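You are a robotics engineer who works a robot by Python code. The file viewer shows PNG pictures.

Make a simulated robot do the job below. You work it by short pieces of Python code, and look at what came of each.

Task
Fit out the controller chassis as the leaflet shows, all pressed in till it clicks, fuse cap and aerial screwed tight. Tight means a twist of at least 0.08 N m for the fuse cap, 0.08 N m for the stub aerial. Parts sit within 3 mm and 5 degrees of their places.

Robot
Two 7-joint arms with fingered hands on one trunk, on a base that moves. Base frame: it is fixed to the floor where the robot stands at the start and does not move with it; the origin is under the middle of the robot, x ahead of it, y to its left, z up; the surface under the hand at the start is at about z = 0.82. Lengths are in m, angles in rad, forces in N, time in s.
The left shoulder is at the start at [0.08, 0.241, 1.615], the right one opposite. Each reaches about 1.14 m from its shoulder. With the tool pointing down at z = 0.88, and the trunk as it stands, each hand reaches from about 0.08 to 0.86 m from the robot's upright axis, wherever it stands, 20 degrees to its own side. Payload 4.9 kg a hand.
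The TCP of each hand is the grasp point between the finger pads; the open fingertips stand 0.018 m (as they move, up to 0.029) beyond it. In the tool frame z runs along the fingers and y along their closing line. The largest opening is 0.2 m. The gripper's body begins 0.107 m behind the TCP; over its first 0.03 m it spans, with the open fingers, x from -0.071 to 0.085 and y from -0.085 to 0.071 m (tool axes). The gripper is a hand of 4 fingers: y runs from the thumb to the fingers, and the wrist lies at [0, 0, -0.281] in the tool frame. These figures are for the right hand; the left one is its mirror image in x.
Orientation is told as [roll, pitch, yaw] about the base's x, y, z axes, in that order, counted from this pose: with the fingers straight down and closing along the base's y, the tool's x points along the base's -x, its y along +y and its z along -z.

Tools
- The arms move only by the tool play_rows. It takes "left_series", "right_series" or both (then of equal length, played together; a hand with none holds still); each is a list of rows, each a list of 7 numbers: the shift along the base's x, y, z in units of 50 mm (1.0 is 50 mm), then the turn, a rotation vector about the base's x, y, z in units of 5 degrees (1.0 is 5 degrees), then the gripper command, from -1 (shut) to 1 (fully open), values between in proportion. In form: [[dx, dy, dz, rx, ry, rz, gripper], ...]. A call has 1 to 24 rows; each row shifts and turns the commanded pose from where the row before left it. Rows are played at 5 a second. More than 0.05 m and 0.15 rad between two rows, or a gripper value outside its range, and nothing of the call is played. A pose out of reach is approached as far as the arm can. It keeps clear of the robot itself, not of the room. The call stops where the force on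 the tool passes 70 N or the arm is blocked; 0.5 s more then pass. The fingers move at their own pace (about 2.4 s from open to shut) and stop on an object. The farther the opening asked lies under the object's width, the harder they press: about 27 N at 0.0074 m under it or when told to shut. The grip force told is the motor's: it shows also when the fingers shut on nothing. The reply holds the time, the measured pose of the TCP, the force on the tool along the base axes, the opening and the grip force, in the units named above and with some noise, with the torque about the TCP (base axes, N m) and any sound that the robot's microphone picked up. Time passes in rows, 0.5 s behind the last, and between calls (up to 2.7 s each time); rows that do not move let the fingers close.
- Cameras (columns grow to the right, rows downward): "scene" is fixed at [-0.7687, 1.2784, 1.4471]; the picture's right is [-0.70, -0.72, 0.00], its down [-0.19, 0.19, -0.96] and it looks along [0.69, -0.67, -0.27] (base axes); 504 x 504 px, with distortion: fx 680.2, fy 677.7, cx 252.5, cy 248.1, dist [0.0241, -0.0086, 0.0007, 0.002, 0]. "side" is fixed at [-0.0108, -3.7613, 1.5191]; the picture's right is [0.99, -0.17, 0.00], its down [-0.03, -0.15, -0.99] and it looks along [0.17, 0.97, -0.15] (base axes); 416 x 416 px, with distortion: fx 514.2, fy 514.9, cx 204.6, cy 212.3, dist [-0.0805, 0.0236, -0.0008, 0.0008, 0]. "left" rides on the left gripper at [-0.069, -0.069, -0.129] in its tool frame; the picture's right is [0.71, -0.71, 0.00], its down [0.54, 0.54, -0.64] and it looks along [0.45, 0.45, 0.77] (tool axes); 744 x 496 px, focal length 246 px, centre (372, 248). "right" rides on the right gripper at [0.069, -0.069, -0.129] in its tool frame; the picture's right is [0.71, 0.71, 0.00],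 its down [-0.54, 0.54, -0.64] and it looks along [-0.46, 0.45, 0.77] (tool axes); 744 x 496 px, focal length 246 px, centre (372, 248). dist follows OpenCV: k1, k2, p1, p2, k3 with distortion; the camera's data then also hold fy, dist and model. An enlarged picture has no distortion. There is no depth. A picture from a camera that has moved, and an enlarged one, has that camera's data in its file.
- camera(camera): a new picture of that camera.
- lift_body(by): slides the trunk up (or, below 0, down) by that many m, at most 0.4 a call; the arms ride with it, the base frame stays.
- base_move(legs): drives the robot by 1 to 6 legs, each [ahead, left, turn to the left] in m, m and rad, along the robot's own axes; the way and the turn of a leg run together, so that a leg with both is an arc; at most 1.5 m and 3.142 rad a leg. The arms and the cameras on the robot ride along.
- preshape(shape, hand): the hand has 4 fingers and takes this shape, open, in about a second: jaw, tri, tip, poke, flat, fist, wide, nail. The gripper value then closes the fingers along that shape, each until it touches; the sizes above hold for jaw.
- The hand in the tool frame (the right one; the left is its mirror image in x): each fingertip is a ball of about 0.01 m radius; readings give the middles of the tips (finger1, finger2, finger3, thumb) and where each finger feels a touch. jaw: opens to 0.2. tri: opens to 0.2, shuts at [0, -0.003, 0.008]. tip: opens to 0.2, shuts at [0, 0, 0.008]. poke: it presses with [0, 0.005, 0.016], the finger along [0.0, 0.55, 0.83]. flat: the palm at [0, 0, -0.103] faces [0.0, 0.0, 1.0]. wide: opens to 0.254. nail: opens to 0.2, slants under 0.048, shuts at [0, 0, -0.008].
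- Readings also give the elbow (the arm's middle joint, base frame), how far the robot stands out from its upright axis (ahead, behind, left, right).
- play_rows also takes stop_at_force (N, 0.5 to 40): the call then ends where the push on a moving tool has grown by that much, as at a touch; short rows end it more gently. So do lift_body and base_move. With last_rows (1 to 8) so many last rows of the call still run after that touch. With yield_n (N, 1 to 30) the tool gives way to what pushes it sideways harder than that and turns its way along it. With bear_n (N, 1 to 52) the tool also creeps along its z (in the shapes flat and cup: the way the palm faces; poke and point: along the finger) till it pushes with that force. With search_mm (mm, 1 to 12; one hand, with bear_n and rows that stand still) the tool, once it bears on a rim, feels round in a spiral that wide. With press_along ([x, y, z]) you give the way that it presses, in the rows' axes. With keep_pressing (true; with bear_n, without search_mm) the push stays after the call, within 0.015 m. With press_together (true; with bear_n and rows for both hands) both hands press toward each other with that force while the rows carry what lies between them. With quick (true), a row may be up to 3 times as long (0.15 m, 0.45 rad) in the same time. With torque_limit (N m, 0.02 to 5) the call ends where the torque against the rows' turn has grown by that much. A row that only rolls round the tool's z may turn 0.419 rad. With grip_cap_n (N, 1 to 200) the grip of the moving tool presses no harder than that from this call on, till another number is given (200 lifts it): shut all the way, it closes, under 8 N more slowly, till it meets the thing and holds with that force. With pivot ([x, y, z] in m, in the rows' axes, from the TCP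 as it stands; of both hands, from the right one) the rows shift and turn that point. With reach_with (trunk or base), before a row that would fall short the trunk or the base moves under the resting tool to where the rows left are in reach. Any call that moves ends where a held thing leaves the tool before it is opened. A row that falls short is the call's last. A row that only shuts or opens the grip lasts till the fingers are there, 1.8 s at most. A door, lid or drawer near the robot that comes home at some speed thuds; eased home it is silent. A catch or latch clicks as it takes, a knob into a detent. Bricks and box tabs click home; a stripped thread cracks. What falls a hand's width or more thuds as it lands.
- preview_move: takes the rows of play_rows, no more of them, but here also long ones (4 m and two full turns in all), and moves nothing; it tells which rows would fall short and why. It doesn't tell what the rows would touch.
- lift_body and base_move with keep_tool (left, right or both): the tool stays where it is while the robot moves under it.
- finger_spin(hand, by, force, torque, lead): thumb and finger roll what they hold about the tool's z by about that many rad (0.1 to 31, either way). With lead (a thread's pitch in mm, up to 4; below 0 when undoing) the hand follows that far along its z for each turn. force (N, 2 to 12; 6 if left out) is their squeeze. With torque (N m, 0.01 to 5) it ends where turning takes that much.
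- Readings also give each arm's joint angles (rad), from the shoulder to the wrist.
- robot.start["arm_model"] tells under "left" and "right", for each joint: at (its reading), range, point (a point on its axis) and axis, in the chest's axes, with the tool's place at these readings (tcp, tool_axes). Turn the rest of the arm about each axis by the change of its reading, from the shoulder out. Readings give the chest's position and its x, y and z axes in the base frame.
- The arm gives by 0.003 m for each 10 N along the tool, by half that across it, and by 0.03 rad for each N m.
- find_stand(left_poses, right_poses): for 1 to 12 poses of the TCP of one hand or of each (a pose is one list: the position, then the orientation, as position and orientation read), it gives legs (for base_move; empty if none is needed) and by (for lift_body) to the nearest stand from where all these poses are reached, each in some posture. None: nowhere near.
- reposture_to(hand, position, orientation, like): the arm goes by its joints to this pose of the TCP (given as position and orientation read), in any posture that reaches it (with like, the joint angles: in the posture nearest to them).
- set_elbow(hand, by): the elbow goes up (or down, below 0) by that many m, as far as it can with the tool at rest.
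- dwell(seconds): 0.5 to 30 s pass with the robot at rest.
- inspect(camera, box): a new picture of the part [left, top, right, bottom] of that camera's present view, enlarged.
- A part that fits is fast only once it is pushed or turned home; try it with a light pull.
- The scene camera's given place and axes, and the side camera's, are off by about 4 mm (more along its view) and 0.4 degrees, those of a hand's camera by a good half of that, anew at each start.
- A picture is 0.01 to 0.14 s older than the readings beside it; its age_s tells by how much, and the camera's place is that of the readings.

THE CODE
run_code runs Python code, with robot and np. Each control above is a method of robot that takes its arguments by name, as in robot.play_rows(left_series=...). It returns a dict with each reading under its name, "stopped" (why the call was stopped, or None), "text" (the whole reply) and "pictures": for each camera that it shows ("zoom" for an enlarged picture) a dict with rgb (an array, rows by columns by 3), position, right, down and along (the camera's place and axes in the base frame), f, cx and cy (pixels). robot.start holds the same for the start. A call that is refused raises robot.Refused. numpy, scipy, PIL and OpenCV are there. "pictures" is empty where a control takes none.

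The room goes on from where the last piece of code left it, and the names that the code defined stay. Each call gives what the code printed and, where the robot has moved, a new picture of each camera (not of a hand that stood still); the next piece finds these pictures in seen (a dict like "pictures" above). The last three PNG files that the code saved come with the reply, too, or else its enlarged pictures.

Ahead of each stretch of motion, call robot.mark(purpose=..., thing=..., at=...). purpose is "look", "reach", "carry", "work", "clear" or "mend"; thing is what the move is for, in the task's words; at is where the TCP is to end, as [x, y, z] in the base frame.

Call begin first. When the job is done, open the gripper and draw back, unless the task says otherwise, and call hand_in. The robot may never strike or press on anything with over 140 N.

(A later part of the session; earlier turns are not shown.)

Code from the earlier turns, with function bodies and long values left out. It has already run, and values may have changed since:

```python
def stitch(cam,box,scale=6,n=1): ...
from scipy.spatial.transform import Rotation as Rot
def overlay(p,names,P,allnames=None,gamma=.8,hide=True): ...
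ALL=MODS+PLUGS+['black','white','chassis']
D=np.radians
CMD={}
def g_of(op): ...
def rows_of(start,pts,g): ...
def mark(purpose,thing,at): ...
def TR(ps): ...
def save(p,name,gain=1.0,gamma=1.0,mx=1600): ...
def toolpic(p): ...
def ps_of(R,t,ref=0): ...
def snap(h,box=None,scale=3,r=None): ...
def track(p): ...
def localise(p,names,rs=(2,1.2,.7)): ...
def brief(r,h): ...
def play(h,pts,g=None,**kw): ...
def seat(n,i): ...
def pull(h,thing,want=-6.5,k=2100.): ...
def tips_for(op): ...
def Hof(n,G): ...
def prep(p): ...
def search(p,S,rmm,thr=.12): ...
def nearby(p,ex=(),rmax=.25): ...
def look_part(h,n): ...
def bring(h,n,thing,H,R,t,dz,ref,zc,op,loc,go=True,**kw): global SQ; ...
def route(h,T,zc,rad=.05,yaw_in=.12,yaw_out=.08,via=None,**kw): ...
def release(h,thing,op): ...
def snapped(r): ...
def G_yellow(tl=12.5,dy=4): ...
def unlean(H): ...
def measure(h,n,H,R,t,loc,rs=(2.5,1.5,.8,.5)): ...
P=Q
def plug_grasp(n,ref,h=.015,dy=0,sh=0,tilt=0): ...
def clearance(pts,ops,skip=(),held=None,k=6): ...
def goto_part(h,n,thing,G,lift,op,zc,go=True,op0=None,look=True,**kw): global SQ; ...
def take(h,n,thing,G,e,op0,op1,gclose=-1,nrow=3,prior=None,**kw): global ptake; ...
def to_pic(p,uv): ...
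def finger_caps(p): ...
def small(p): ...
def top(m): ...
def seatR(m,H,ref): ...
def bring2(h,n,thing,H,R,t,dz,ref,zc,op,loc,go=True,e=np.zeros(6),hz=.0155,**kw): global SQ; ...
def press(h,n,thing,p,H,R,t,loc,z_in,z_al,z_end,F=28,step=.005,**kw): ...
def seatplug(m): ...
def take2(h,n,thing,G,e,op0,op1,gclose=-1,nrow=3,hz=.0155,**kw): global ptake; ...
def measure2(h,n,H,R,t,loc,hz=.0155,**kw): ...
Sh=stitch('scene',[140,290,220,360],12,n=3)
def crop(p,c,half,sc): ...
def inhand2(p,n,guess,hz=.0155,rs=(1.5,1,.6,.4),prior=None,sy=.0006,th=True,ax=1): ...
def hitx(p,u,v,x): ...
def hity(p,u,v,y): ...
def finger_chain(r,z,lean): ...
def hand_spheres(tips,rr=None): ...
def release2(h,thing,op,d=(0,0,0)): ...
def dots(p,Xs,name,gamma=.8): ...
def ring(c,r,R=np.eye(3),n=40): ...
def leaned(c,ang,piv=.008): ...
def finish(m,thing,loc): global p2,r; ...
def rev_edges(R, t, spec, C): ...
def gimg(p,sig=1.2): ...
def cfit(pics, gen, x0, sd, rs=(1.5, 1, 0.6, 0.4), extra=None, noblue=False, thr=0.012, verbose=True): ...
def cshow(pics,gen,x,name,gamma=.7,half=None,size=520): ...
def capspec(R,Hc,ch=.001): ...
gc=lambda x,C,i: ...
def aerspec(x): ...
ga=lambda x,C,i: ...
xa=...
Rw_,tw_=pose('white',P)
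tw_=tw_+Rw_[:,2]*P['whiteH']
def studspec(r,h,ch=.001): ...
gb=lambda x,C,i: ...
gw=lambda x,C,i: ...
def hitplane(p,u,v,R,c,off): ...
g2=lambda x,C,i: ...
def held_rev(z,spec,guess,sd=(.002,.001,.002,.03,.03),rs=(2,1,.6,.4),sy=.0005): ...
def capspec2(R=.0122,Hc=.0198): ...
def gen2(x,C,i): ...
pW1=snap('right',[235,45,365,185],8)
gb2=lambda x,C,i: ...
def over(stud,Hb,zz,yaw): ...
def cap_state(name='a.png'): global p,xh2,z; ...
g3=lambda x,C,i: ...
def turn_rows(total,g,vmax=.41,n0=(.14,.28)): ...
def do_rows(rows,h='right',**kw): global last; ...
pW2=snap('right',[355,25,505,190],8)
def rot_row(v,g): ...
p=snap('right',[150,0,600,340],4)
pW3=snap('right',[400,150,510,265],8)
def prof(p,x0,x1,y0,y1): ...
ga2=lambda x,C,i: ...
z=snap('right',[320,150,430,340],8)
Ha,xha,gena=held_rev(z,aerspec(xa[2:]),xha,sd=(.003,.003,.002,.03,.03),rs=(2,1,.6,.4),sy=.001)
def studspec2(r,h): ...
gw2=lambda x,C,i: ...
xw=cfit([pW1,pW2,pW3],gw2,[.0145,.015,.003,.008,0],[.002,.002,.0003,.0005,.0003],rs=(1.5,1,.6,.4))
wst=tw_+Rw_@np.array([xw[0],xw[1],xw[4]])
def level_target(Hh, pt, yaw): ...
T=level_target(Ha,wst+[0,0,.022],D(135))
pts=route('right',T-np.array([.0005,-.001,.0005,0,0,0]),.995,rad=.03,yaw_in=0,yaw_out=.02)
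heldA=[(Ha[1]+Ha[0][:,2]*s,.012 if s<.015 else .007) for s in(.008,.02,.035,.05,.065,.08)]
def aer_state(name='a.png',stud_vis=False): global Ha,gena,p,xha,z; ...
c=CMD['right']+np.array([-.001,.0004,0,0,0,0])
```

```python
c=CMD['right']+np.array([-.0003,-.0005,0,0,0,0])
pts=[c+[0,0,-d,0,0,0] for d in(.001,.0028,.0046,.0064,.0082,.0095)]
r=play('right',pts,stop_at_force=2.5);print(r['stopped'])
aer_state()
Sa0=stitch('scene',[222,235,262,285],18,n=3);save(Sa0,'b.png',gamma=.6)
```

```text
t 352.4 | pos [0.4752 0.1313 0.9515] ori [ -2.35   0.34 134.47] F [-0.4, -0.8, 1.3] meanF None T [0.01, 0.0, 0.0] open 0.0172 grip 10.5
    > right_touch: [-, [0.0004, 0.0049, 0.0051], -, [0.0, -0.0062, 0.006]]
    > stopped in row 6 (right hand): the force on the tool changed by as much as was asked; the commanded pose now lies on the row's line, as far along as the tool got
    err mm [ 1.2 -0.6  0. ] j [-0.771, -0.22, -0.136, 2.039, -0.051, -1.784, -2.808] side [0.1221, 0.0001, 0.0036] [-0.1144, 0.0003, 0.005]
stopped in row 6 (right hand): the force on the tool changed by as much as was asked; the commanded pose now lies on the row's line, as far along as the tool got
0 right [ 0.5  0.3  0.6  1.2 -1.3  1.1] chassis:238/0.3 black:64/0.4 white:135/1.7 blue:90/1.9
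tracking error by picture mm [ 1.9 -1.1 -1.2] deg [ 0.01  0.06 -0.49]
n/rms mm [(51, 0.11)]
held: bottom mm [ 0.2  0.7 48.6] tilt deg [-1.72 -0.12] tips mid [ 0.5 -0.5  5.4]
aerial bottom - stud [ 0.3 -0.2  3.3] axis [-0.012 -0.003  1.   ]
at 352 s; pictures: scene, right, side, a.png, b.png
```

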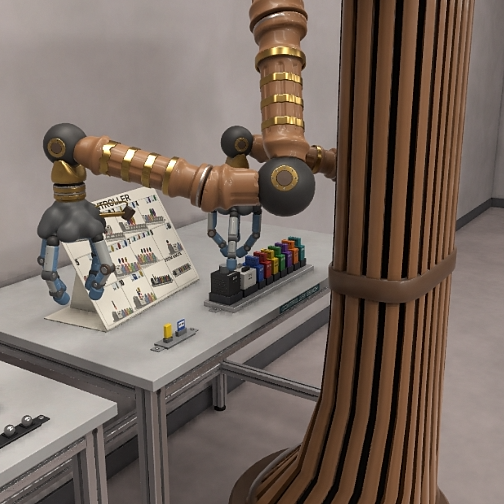

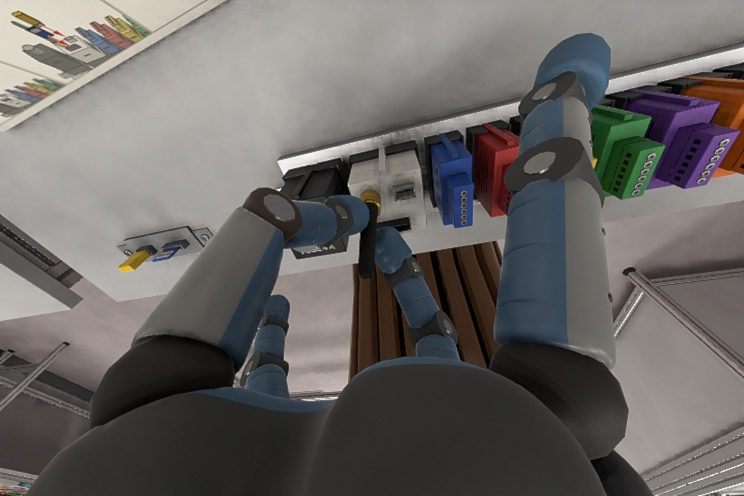

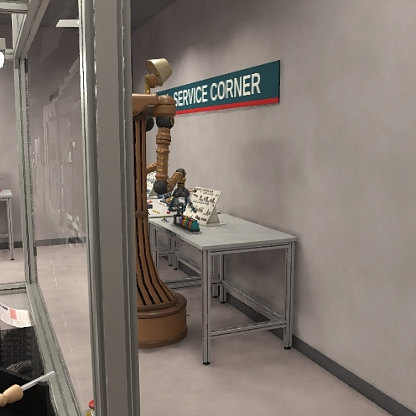

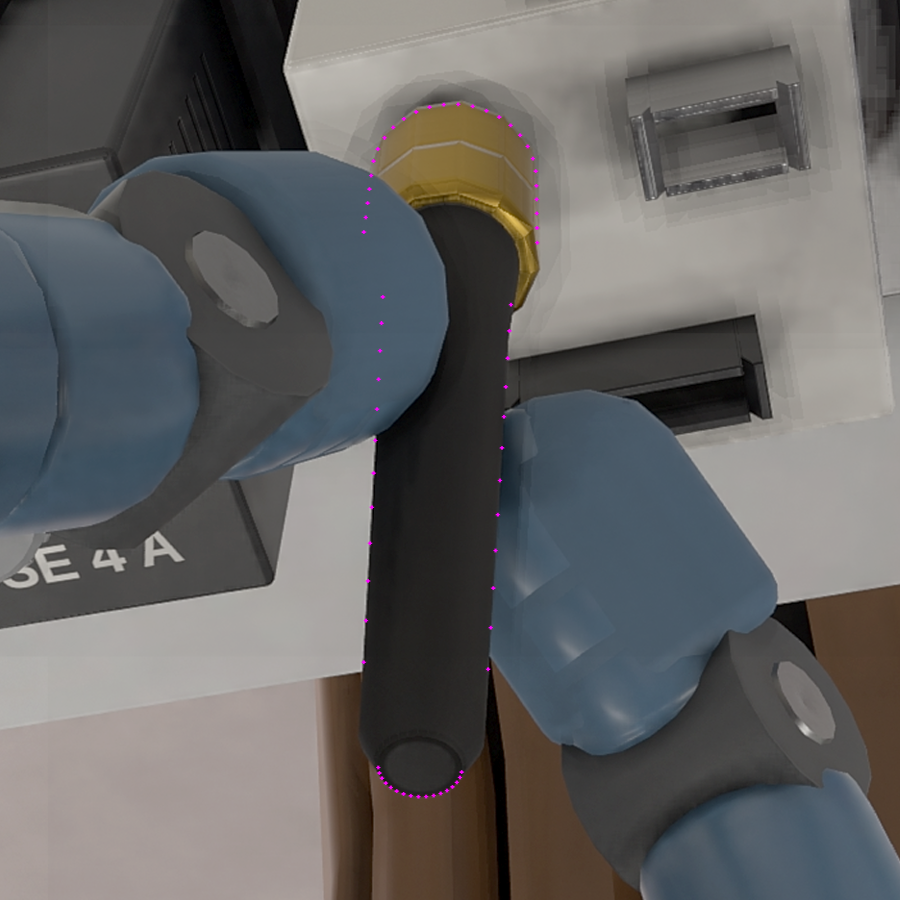

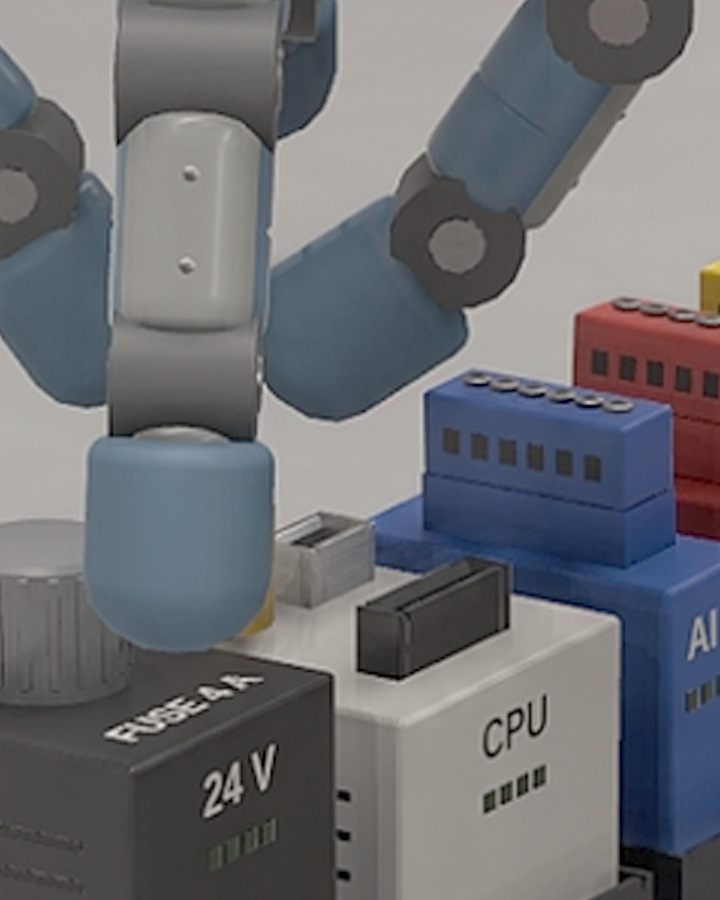

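```python
c0=CMD['right'].copy();a0=np.array([.0002,-.0008,0]);axp=c0[:3]+TR(c0)[0]@a0
ys=np.linspace(c0[5],D(-195),41)[1:];pts=[]
for i,y in enumerate(ys):
    c=c0.copy();c[5]=y;c[:3]=axp-TR(c)[0]@a0;c[2]=c0[2]-.0004*min(1,(i+1)/3)-.001*(c0[5]-y)/(2*np.pi);pts.append(c)
mark('work','stub aerial',wst+[0,0,.049])
r=play('right',pts[:24],torque_limit=.09);print(r['stopped'],r['right_fingertips'])
if not r['stopped']:
    r=play('right',pts[24:],torque_limit=.09);print(r['stopped'],r['right_fingertips'])
aer_state()
Sa1=stitch('scene',[222,235,262,285],18,n=3);save(Sa1,'b.png',gamma=.6)
```

```text
t 357.6 | pos [0.4762 0.1321 0.9492] ori [ -2.18   0.17 -63.25] F [-0.8, -1.4, 0.7] meanF None T [-0.03, -0.03, 0.03] open 0.0169 grip 9.7
    > right_touch: [-, [-0.0012, 0.0044, 0.0056], -, [-0.0005, -0.0072, 0.0057]]
    err mm [ 0.7 -0.4 -1.4] j [-0.318, -0.202, -0.49, 2.0, -0.075, -1.848, 0.532] side [0.1221, 0.0001, 0.0036] [-0.1144, 0.0003, 0.005]
None [[0.1221, 0.0001, 0.0036], [0.0004, 0.0124, 0.0048], [-0.1144, 0.0003, 0.005], [0.0006, -0.0134, 0.0061]]
t 361.2 | pos [0.4749 0.1323 0.9499] ori [ -2.23   0.46 164.73] F [0.3, -0.6, 0.7] meanF None T [-0.02, 0.02, 0.01] open 0.0164 grip 10.0
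    > right_touch: [-, [-0.0005, 0.0064, 0.0064], -, [0.0009, -0.0063, 0.0058]]
    err mm [ 0.6  0.7 -0.3] j [0.058, -0.337, -0.75, 2.04, -0.22, -1.745, 2.67] side [0.1221, 0.0001, 0.0036] [-0.1144, 0.0003, 0.005]
None [[0.1221, 0.0001, 0.0036], [0.0004, 0.0124, 0.0048], [-0.1144, 0.0003, 0.005], [0.0006, -0.0134, 0.0061]]
0 right [-0.1  0.4 -0.6  2.6 -0.2 -0.4] chassis:217/0.4 black:82/0.5 white:102/1.1 blue:97/1.7
tracking error by picture mm [ 1.6 -0.9 -0.7] deg [ 0.08  0.07 -0.12]
n/rms mm [(51, 0.1)]
held: bottom mm [ 0.7  0.9 48.4] tilt deg [-2.13  0.2 ] tips mid [ 0.5 -0.5  5.4]
aerial bottom - stud [ 0.4 -0.1  2.7] axis [-0.012  0.001  1.   ]
at 361 s; pictures: scene, right, side, a.png, b.png
```

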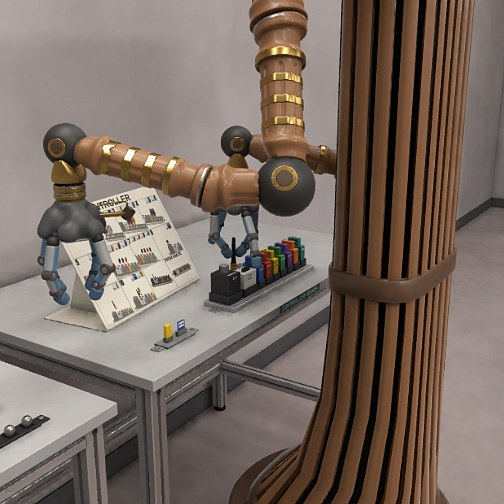

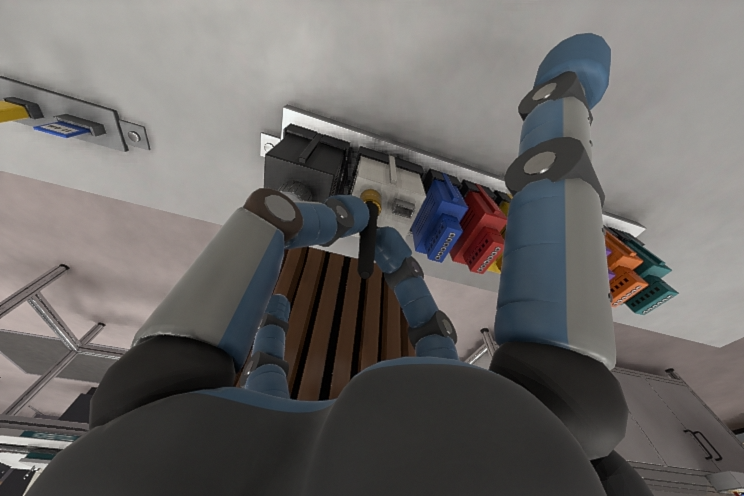

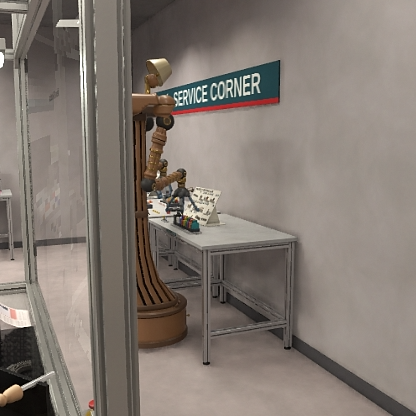

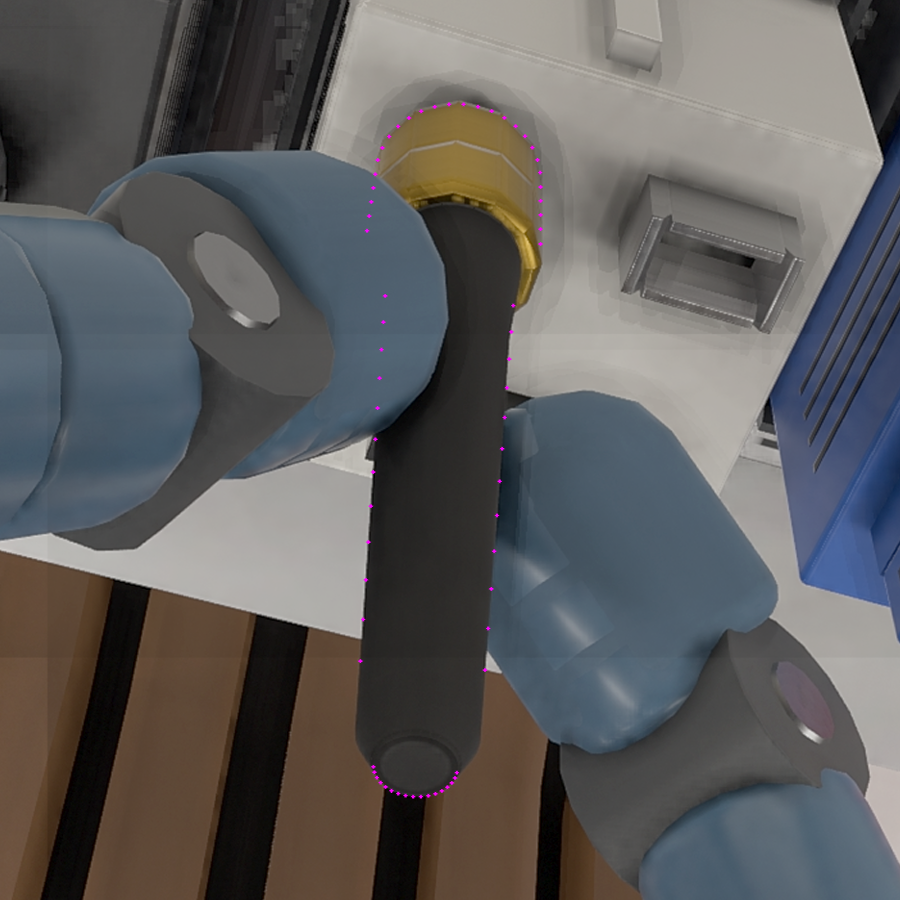

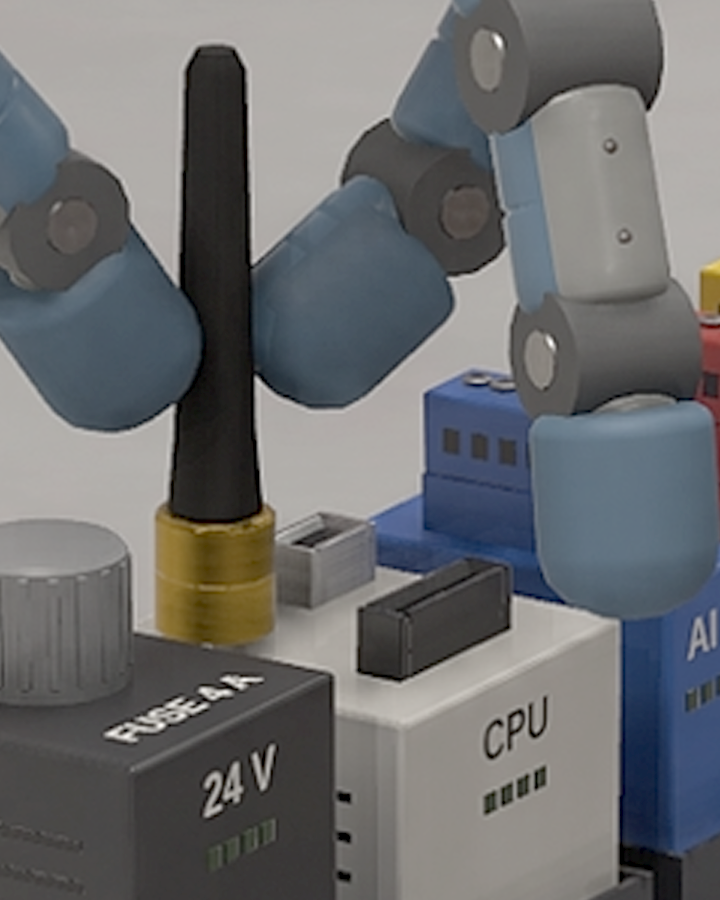

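```python
def windback(y1,op,c1=None):
    c0=CMD['right'].copy()
    r=do_rows([rot_row(0,g_of(op))])
    if c1 is not None:
        c1=c1.copy();c1[5]=c0[5]+.2;mid=(c0+c1)/2
        rows=rows_of(c0,[mid,c1],g_of(op));c0=c1
    else: rows=[]
    rows+=turn_rows(y1-c0[5],g_of(op),n0=(.25,) if c1 is not None else (.14,.28))
    c0[5]=y1;CMD['right']=c0
    return rows
def stroke(total,vmax,lead=.001,tl=.09):
    rows=turn_rows(-total,-1,vmax=vmax,n0=(.12,));dz=lead*total/(2*np.pi)
    rows[0][2]=-dz/.05
    for i in range(0,len(rows),24):
        r=do_rows(rows[i:i+24],torque_limit=tl)
        if r['stopped']: break
    if r['stopped']: CMD['right']=np.r_[r['right_position'],r['right_orientation']]
    else: CMD['right'][5]-=total;CMD['right'][2]-=dz
    return r
c1=np.r_[wst[0]-.0002-.0017,wst[1]+.001,CMD['right'][2]-.0003,0,0,0]
rows=windback(D(135),.024,c1);print(len(rows))
r=do_rows(rows+[rot_row(0,-1)],grip_cap_n=11)
r=stroke(D(330),.36)
aer_state()
Sa2=stitch('scene',[222,235,262,285],18,n=3);save(np.hstack([Sa1['rgb'],Sa2['rgb']]),'b.png',gamma=.6)
```

```text
t 362.5 | pos [0.4749 0.1318 0.9496] ori [ -2.06   0.4  164.84] F [0.0, 0.5, -0.5] meanF [0.32, 0.08, 0.57] T [0.04, -0.01, 0.03] open 0.0245 grip 0.1
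    j [0.058, -0.337, -0.75, 2.04, -0.22, -1.747, 2.67] tips [[0.1381, 0.0011, -0.0056], [0.0007, 0.021, 0.0075], [-0.138, 0.0006, -0.007], [-0.0003, -0.0204, 0.0075]]
17
t 367.9 | pos [0.4761 0.1312 0.9477] ori [  0.    -0.11 134.93] F [0.0, 0.6, -0.5] meanF None T [0.03, -0.01, -0.01] open 0.0086 grip 11.1
    > right_touch: [-, [0.0002, 0.0059, 0.008], -, [0.0, -0.006, 0.008]]
    j [-0.808, -0.197, -0.093, 2.018, -0.017, -1.819, -2.812] tips [[0.1311, -0.0002, -0.0008], [0.0008, 0.0122, 0.0071], [-0.1327, 0.0002, -0.0038], [-0.0001, -0.0127, 0.0085]]
t 371.9 | pos [0.4763 0.1312 0.9472] ori [ -0.11   0.06 164.38] F [0.9, -1.6, 0.3] meanF None T [-0.02, 0.04, 0.01] open 0.0084 grip 11.0
    > right_touch: [-, [0.0001, 0.006, 0.0075], -, [0.0002, -0.0059, 0.0075]]
    j [0.059, -0.304, -0.773, 2.014, -0.213, -1.787, 2.705] tips [[0.1148, 0.0007, 0.006], [0.0008, 0.0122, 0.0071], [-0.1164, -0.0008, 0.0056], [-0.0001, -0.0127, 0.0085]]
0 right [ 1.7  0.7  0.1  1.8 -0.1  0.4] chassis:225/0.3 black:90/0.5 white:118/0.9 blue:100/1.7
tracking error by picture mm [ 1.3 -1.3 -1. ] deg [-0.14  0.11 -0.59]
n/rms mm [(51, 0.11)]
held: bottom mm [ 0.7 -0.4 47.4] tilt deg [-0.13  0.64] tips mid [ 0.4 -0.2  7.8]
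aerial bottom - stud [ 0.3 -0.1  2.1] axis [-0.013  0.003  1.   ]
at 372 s; pictures: scene, right, side, a.png, b.png
```

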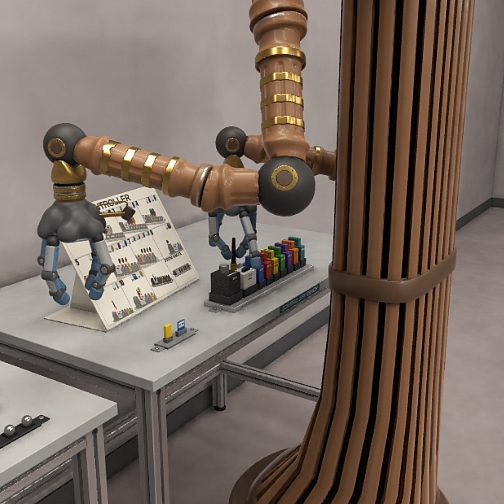

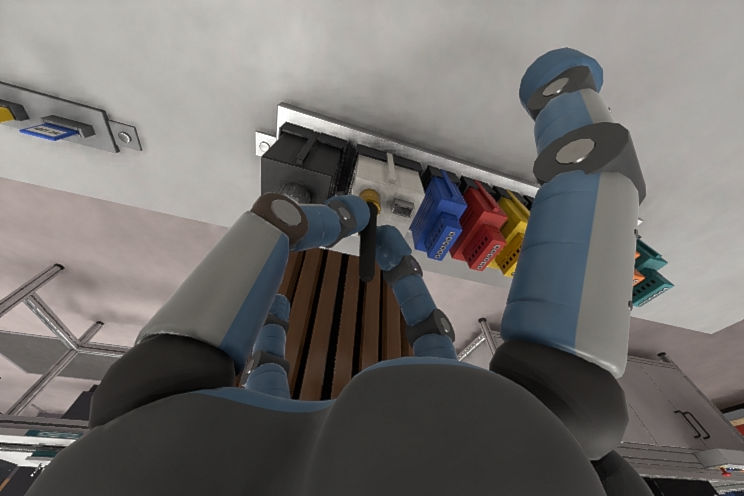

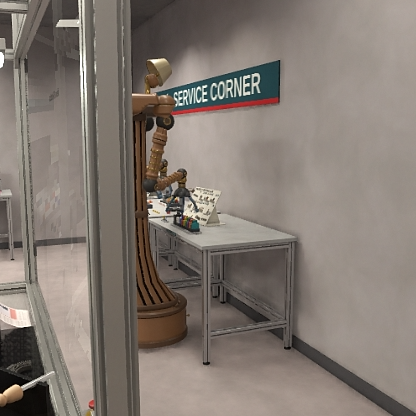

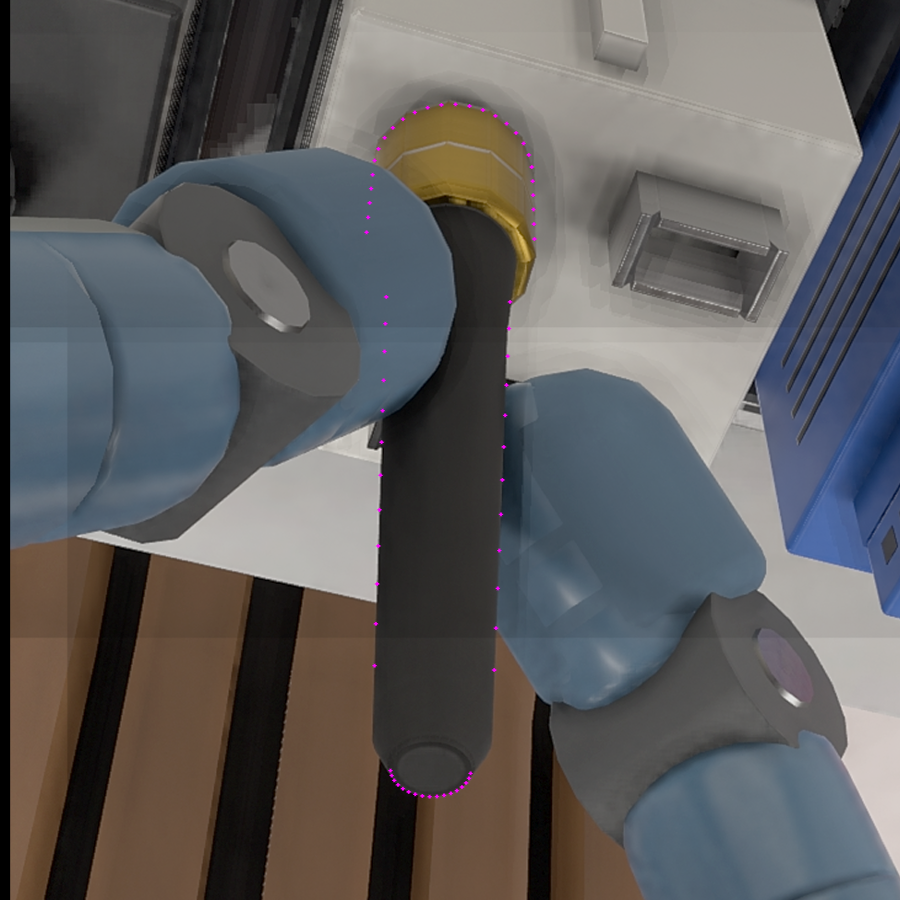

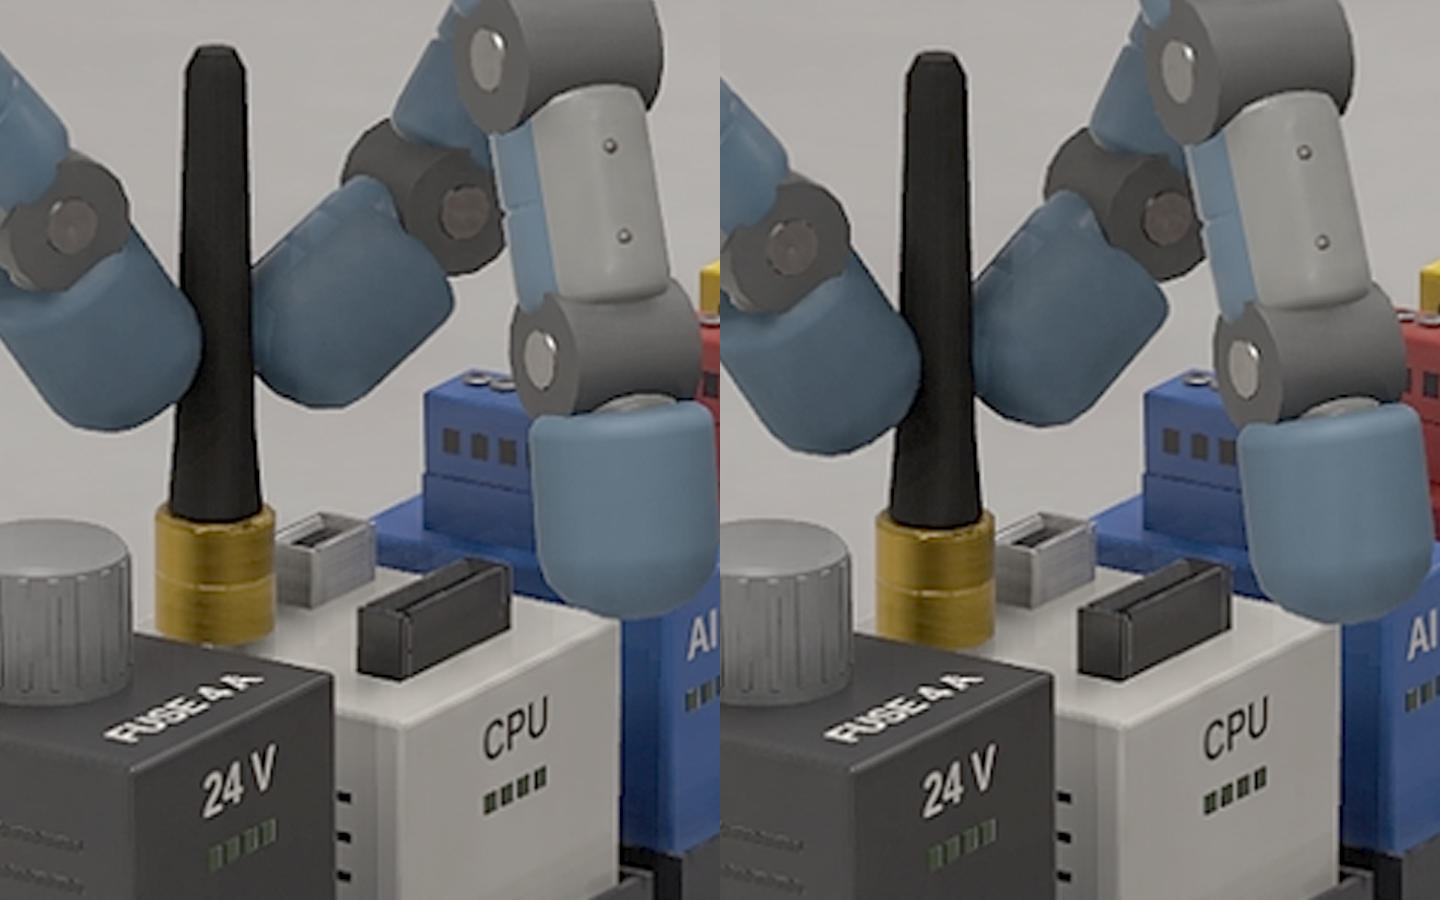

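```python
rows=windback(D(135),.024);rows[0][2]=.001/.05;CMD['right'][2]+=.001
r=do_rows(rows+[rot_row(0,-1)],grip_cap_n=12)
r=stroke(D(330),.26)
print(r['stopped'])
aer_state()
Sa3=stitch('scene',[222,235,262,285],18,n=3);save(np.hstack([Sa2['rgb'],Sa3['rgb']]),'b.png',gamma=.6)
```

```text
t 373.4 | pos [0.4757 0.1323 0.9486] ori [ -0.17   0.06 164.73] F [-0.3, 0.1, 0.3] meanF [-0.29, -0.58, -0.42] T [0.0, 0.0, -0.01] open 0.0248 grip 0.1
    j [0.058, -0.302, -0.771, 2.016, -0.213, -1.787, 2.7] tips [[0.144, 0.0005, -0.0124], [0.0, 0.0219, 0.0079], [-0.1408, 0.0006, -0.008], [-0.0003, -0.0215, 0.0085]]
t 378.7 | pos [0.4764 0.1306 0.9486] ori [  0.17   0.   134.65] F [0.1, -0.1, 0.5] meanF None T [0.0, -0.02, -0.01] open 0.0101 grip 12.2
    > right_touch: [-, [-0.0002, 0.0061, 0.0076], -, [-0.0006, -0.0058, 0.0077]]
    j [-0.812, -0.194, -0.091, 2.012, -0.017, -1.82, -2.808] tips [[0.1331, 0.0, -0.0022], [-0.0001, 0.0119, 0.0072], [-0.1324, 0.0001, -0.0017], [-0.0008, -0.0133, 0.0067]]
t 383.9 | pos [0.4763 0.1308 0.9481] ori [  0.29   0.11 164.73] F [-0.2, -0.8, -0.6] meanF None T [-0.02, -0.01, 0.01] open 0.0092 grip 11.9
    > right_touch: [-, [0.0007, 0.0057, 0.0075], -, [-0.0002, -0.0059, 0.0086]]
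    j [0.052, -0.297, -0.77, 2.011, -0.211, -1.791, 2.705] tips [[0.1161, -0.0006, 0.006], [-0.0001, 0.013, 0.0083], [-0.1152, 0.0001, 0.0067], [-0.0008, -0.0133, 0.0067]]
None
0 right [ 0.3 -0.6  0.7  2.7 -0.2 -0. ] chassis:225/0.3 black:91/0.6 white:112/1.0 blue:102/1.8
tracking error by picture mm [ 1.8 -1.5 -1.4] deg [ 0.05  0.01 -0.34]
n/rms mm [(51, 0.11)]
held: bottom mm [ 0.4 -0.6 47.8] tilt deg [0.18 0.64] tips mid [-0.5 -0.1  7.5]
aerial bottom - stud [ 0.5 -0.   1.5] axis [-0.012  0.001  1.   ]
at 384 s; pictures: scene, side, a.png, b.png
```

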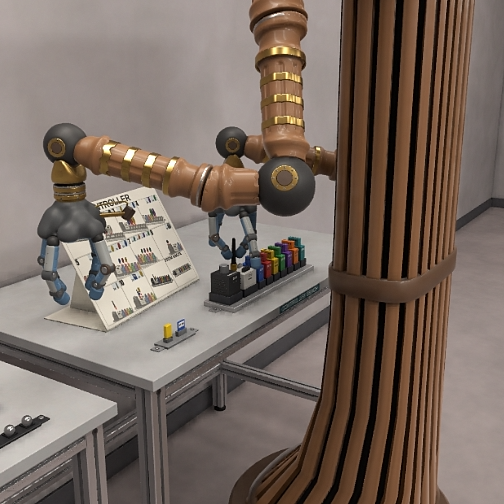

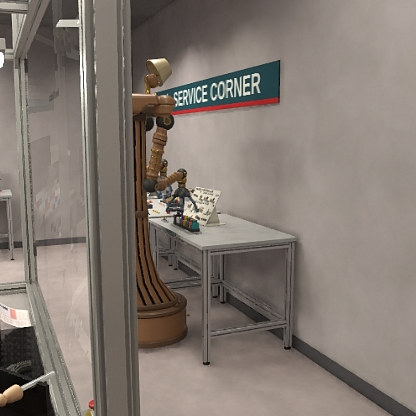

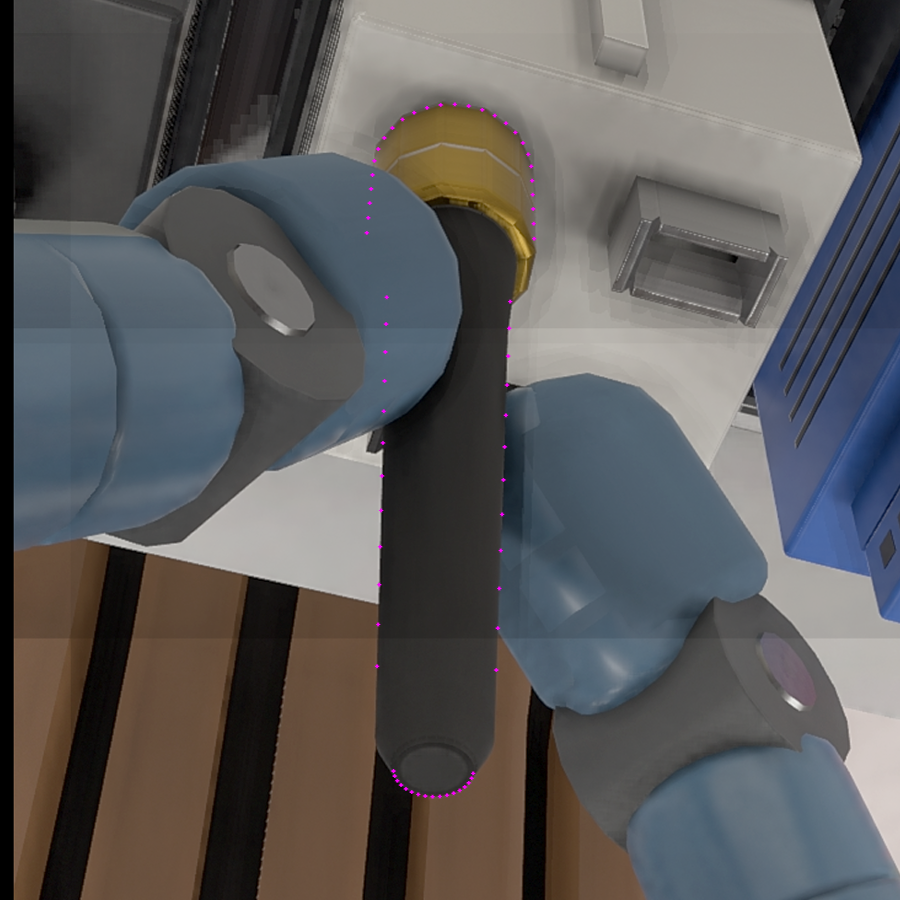

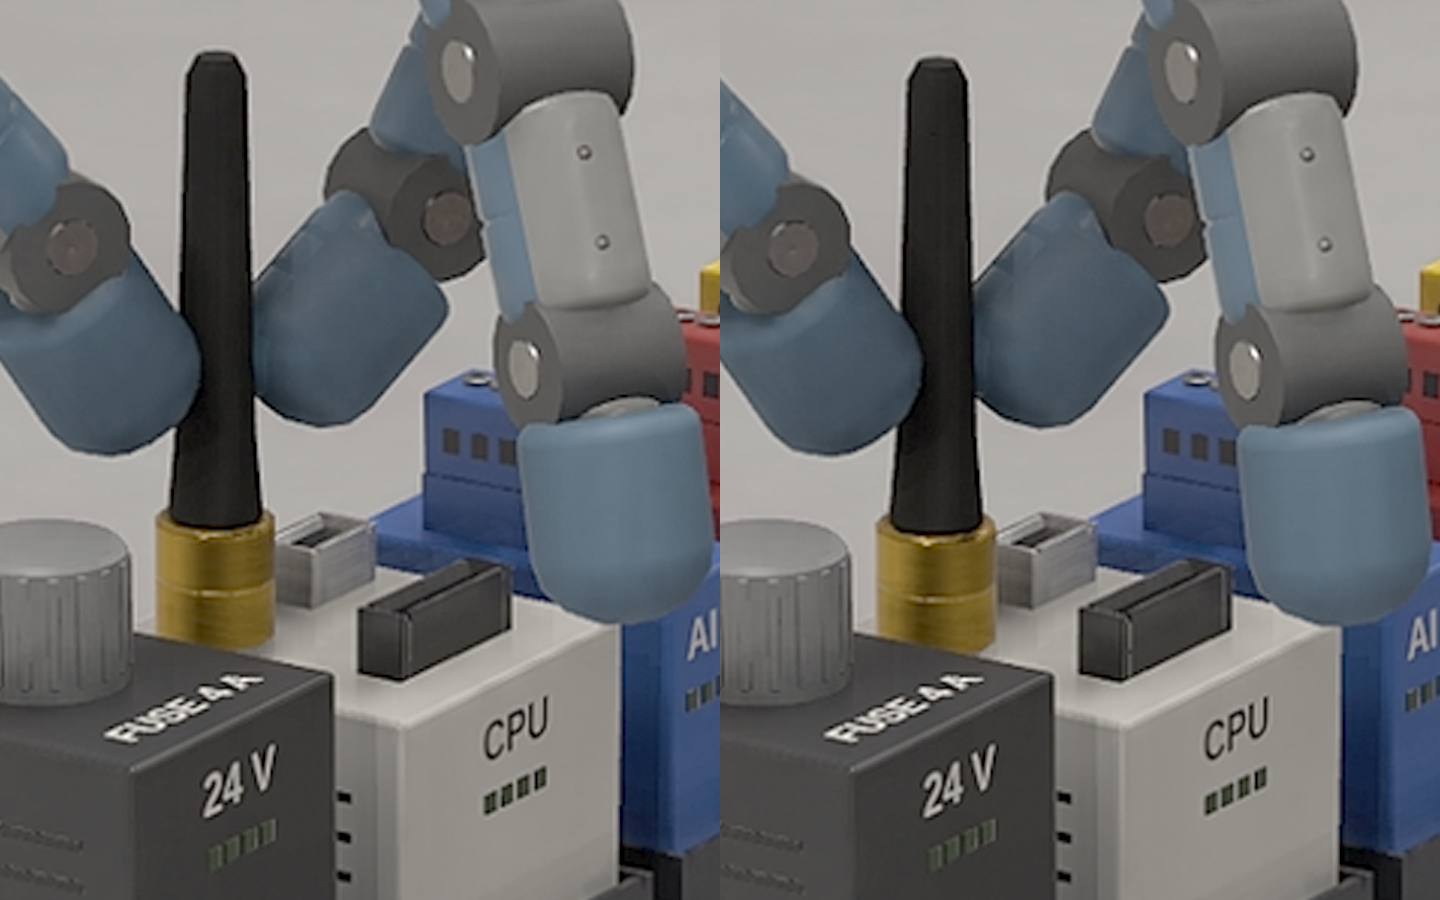

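```python
rows=windback(D(135),.024);rows[0][2]=.0008/.05;CMD['right'][2]+=.0008
r=do_rows(rows+[rot_row(0,-1)],grip_cap_n=20)
r=stroke(D(330),.17,lead=.0007,tl=.12)
print(r['stopped'])
aer_state()
Sa4=stitch('scene',[222,235,262,285],18,n=3);save(np.hstack([Sa3['rgb'],Sa4['rgb']]),'b.png',gamma=.6)
```

```text
t 385.4 | pos [0.4757 0.132  0.9497] ori [  0.11   0.   165.07] F [-0.4, -0.2, 0.2] meanF [-0.14, -0.17, -0.43] T [-0.03, 0.01, 0.01] open 0.025 grip 0.1
    j [0.051, -0.297, -0.771, 2.012, -0.211, -1.792, 2.702] tips [[0.1436, 0.0, -0.0126], [0.0005, 0.022, 0.0076], [-0.1456, 0.0007, -0.0119], [-0.0004, -0.0211, 0.0083]]
t 390.9 | pos [0.4759 0.132  0.9479] ori [  0.23   0.06 134.87] F [-0.5, 0.1, -1.7] meanF None T [-0.02, -0.05, -0.03] open 0.0079 grip 20.7
    > right_touch: [-, [0.0002, 0.006, 0.0082], -, [-0.0001, -0.0069, 0.0075]]
    j [-0.813, -0.194, -0.089, 2.012, -0.016, -1.82, -2.808] tips [[0.1311, 0.0001, -0.002], [0.0004, 0.0122, 0.0075], [-0.1307, 0.0002, -0.0007], [0.0, -0.0129, 0.0079]]
t 396.6 | pos [0.4752 0.1357 0.9501] ori [  0.06   0.4  -92.93] F [-0.3, 2.8, 0.2] meanF None T [0.02, 0.03, -0.03] open 0.001 grip 20.0
    > stopped in row 24 (right hand): the held thing left the tool; the commanded pose is now the measured one
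    j [-0.271, -0.234, -0.538, 2.018, -0.12, -1.806, 1.038] tips [[0.1316, 0.0001, -0.0019], [0.0058, 0.0013, 0.0037], [-0.1373, -0.0001, -0.0057], [0.0002, -0.0055, 0.0063]]
stopped in row 24 (right hand): the held thing left the tool; the commanded pose is now the measured one
0 right [ 0.7  0.5 -0.6  2.   1.3  1.4] chassis:121/0.3 black:80/0.8 white:52/1.8 blue:12/0.5
tracking error by picture mm [ 0.9 -1.4  0.9] deg [ 0.05  0.09 -0.11]
n/rms mm [(34, 0.2)]
held: bottom mm [ 2.9 -2.4 43.3] tilt deg [0.36 2.15] tips mid [ 3.  -2.1  5. ]
aerial bottom - stud [-2.9  6.2  9.3] axis [ 0.002 -0.046  0.999]
at 397 s; pictures: scene, right, side, a.png, b.png
```

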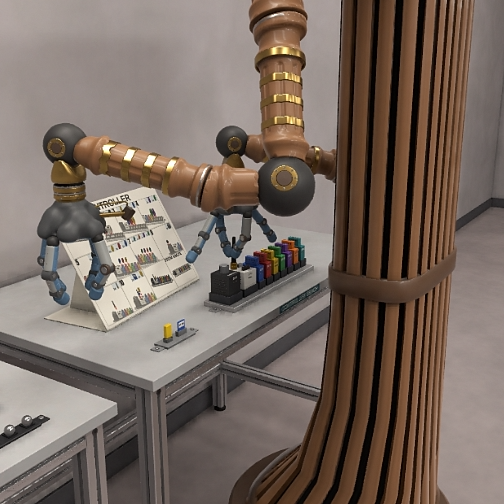

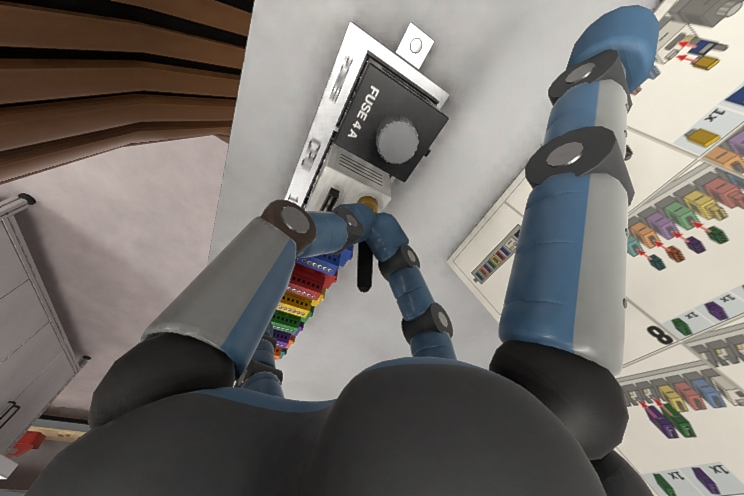

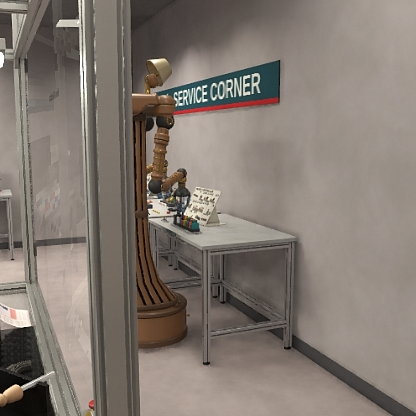

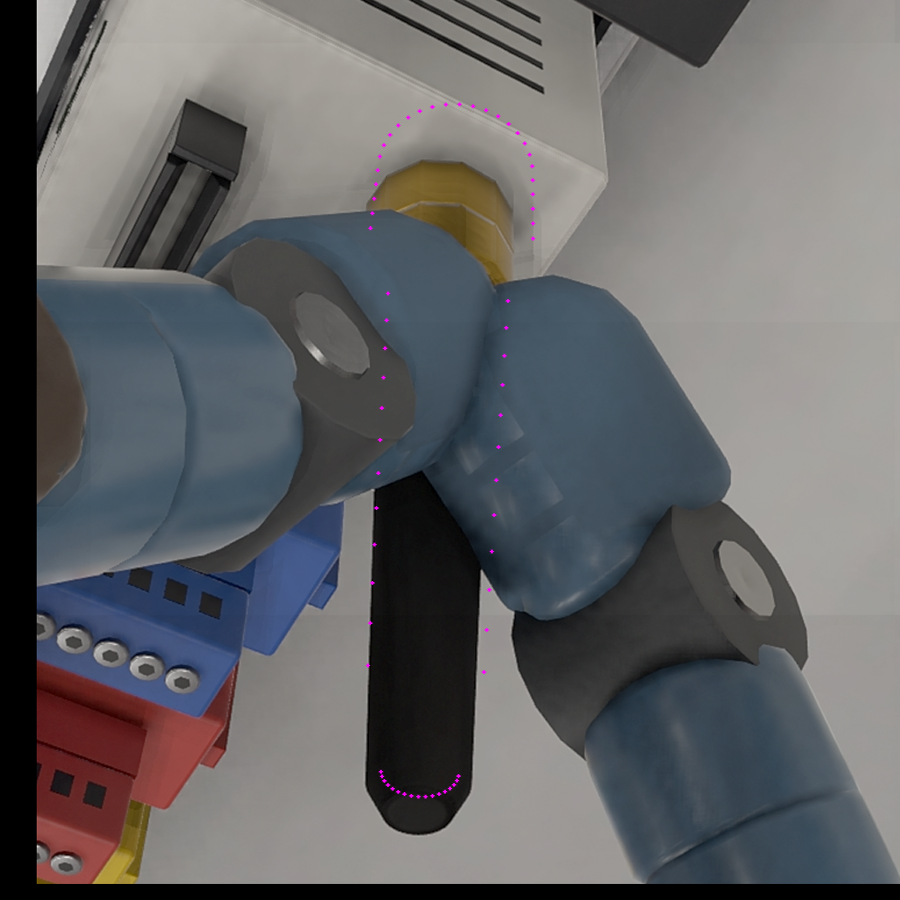

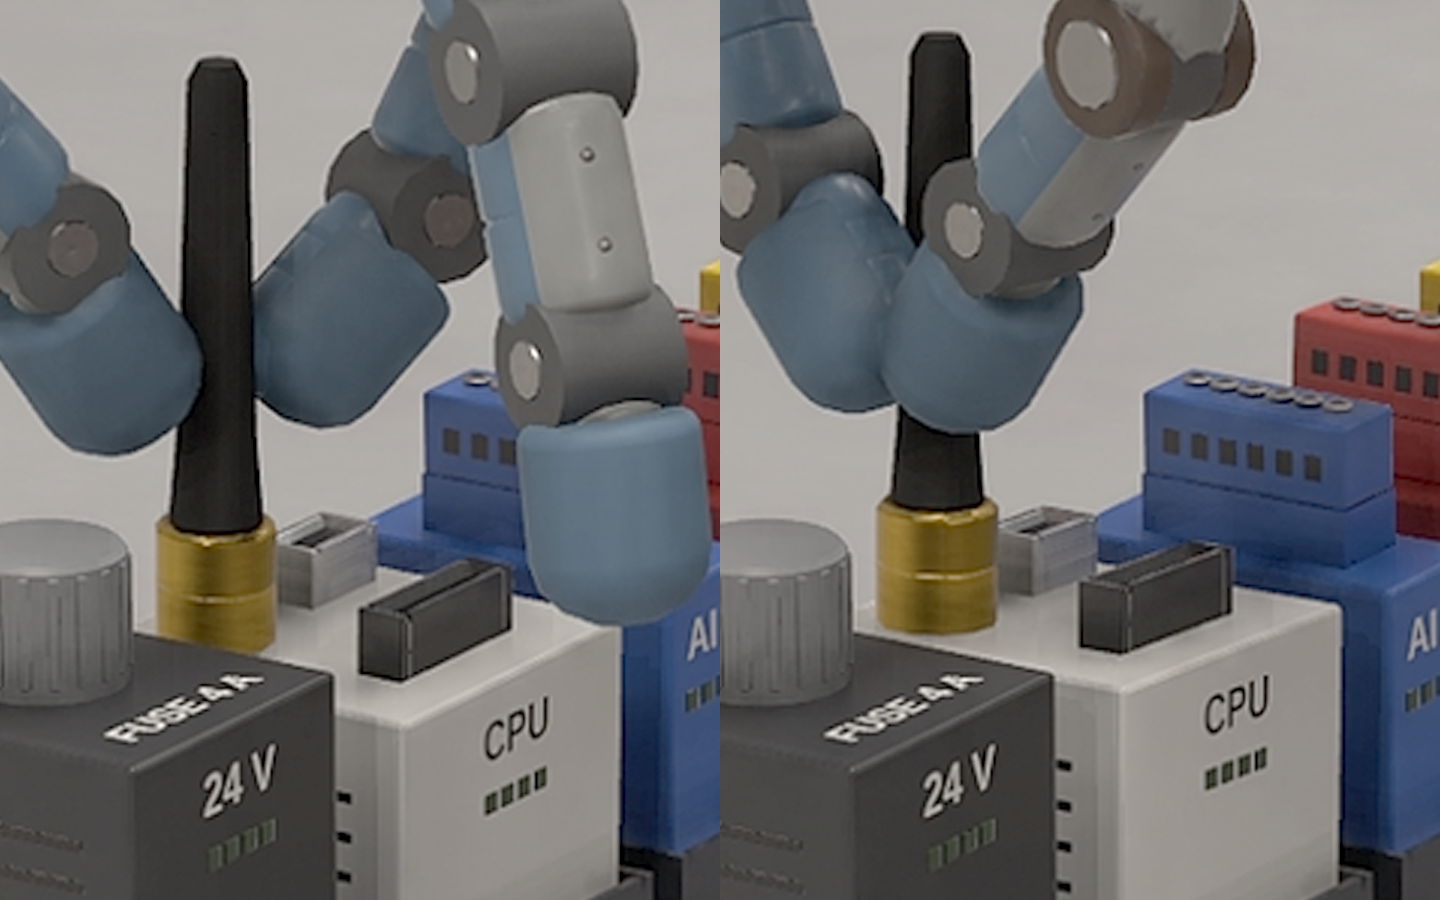

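```python
print(r['text'][-900:])
P_keep=dict(P)
Sx=stitch('scene',[205,228,275,310],14,n=3);Sx['cam']='scene';Sx['R0']=Sh['R0']
save(overlay(Sx,['white','black','blue'],P,ALL,gamma=.6),'a.png')
p=snap('right',[250,0,500,340],5);localise(p,['chassis','black'])
save(overlay(p,['white','black','blue'],P,ALL,gamma=.7),'b.png',mx=1300)
Ssd=stitch('side',[165,200,190,225],36,n=3);save(Ssd,'c.png',gamma=.6)
```

```text
4, 1.2131]
right_position: [0.4752, 0.1357, 0.9501]
right_orientation: [0.001, 0.007, -1.622]
right_contact_force: [-0.3, 2.8, 0.2]
right_torque: [0.02, 0.03, -0.03]
right_opening: 0.001
right_finger_force: 20.0
right_shape: tip
right_fingertips: [[0.1316, 0.0001, -0.0019], [0.0058, 0.0013, 0.0037], [-0.1373, -0.0001, -0.0057], [0.0002, -0.0055, 0.0063]]
right_joint angles: [-0.271, -0.234, -0.538, 2.018, -0.12, -1.806, 1.038]
right_elbow: [0.2481, -0.2126, 1.1716]
right joints allow a turn about the tool's z of: [1.745, -4.189]
trunk travel left (down, up): [-0.633, 0.207]
robot x, y, heading: [0.1918, 0.018, 0.221]
stands out: [0.408, 0.3, 0.658, 0.334]
chest position: [0.1924, 0.0199, 1.6135]
chest axes: [[0.9764, 0.2161, -0.0009], [-0.2161, 0.9764, -0.0022], [0.0005, 0.0023, 1.0]]
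stopped in row 24 (right hand): the held thing left the tool; the commanded pose is now the measured one
0 right [ 0.8  0.5 -0.7  1.6  1.3  0.4] chassis:126/0.2 black:83/0.9
at 397 s; pictures: a.png, b.png, c.png
```

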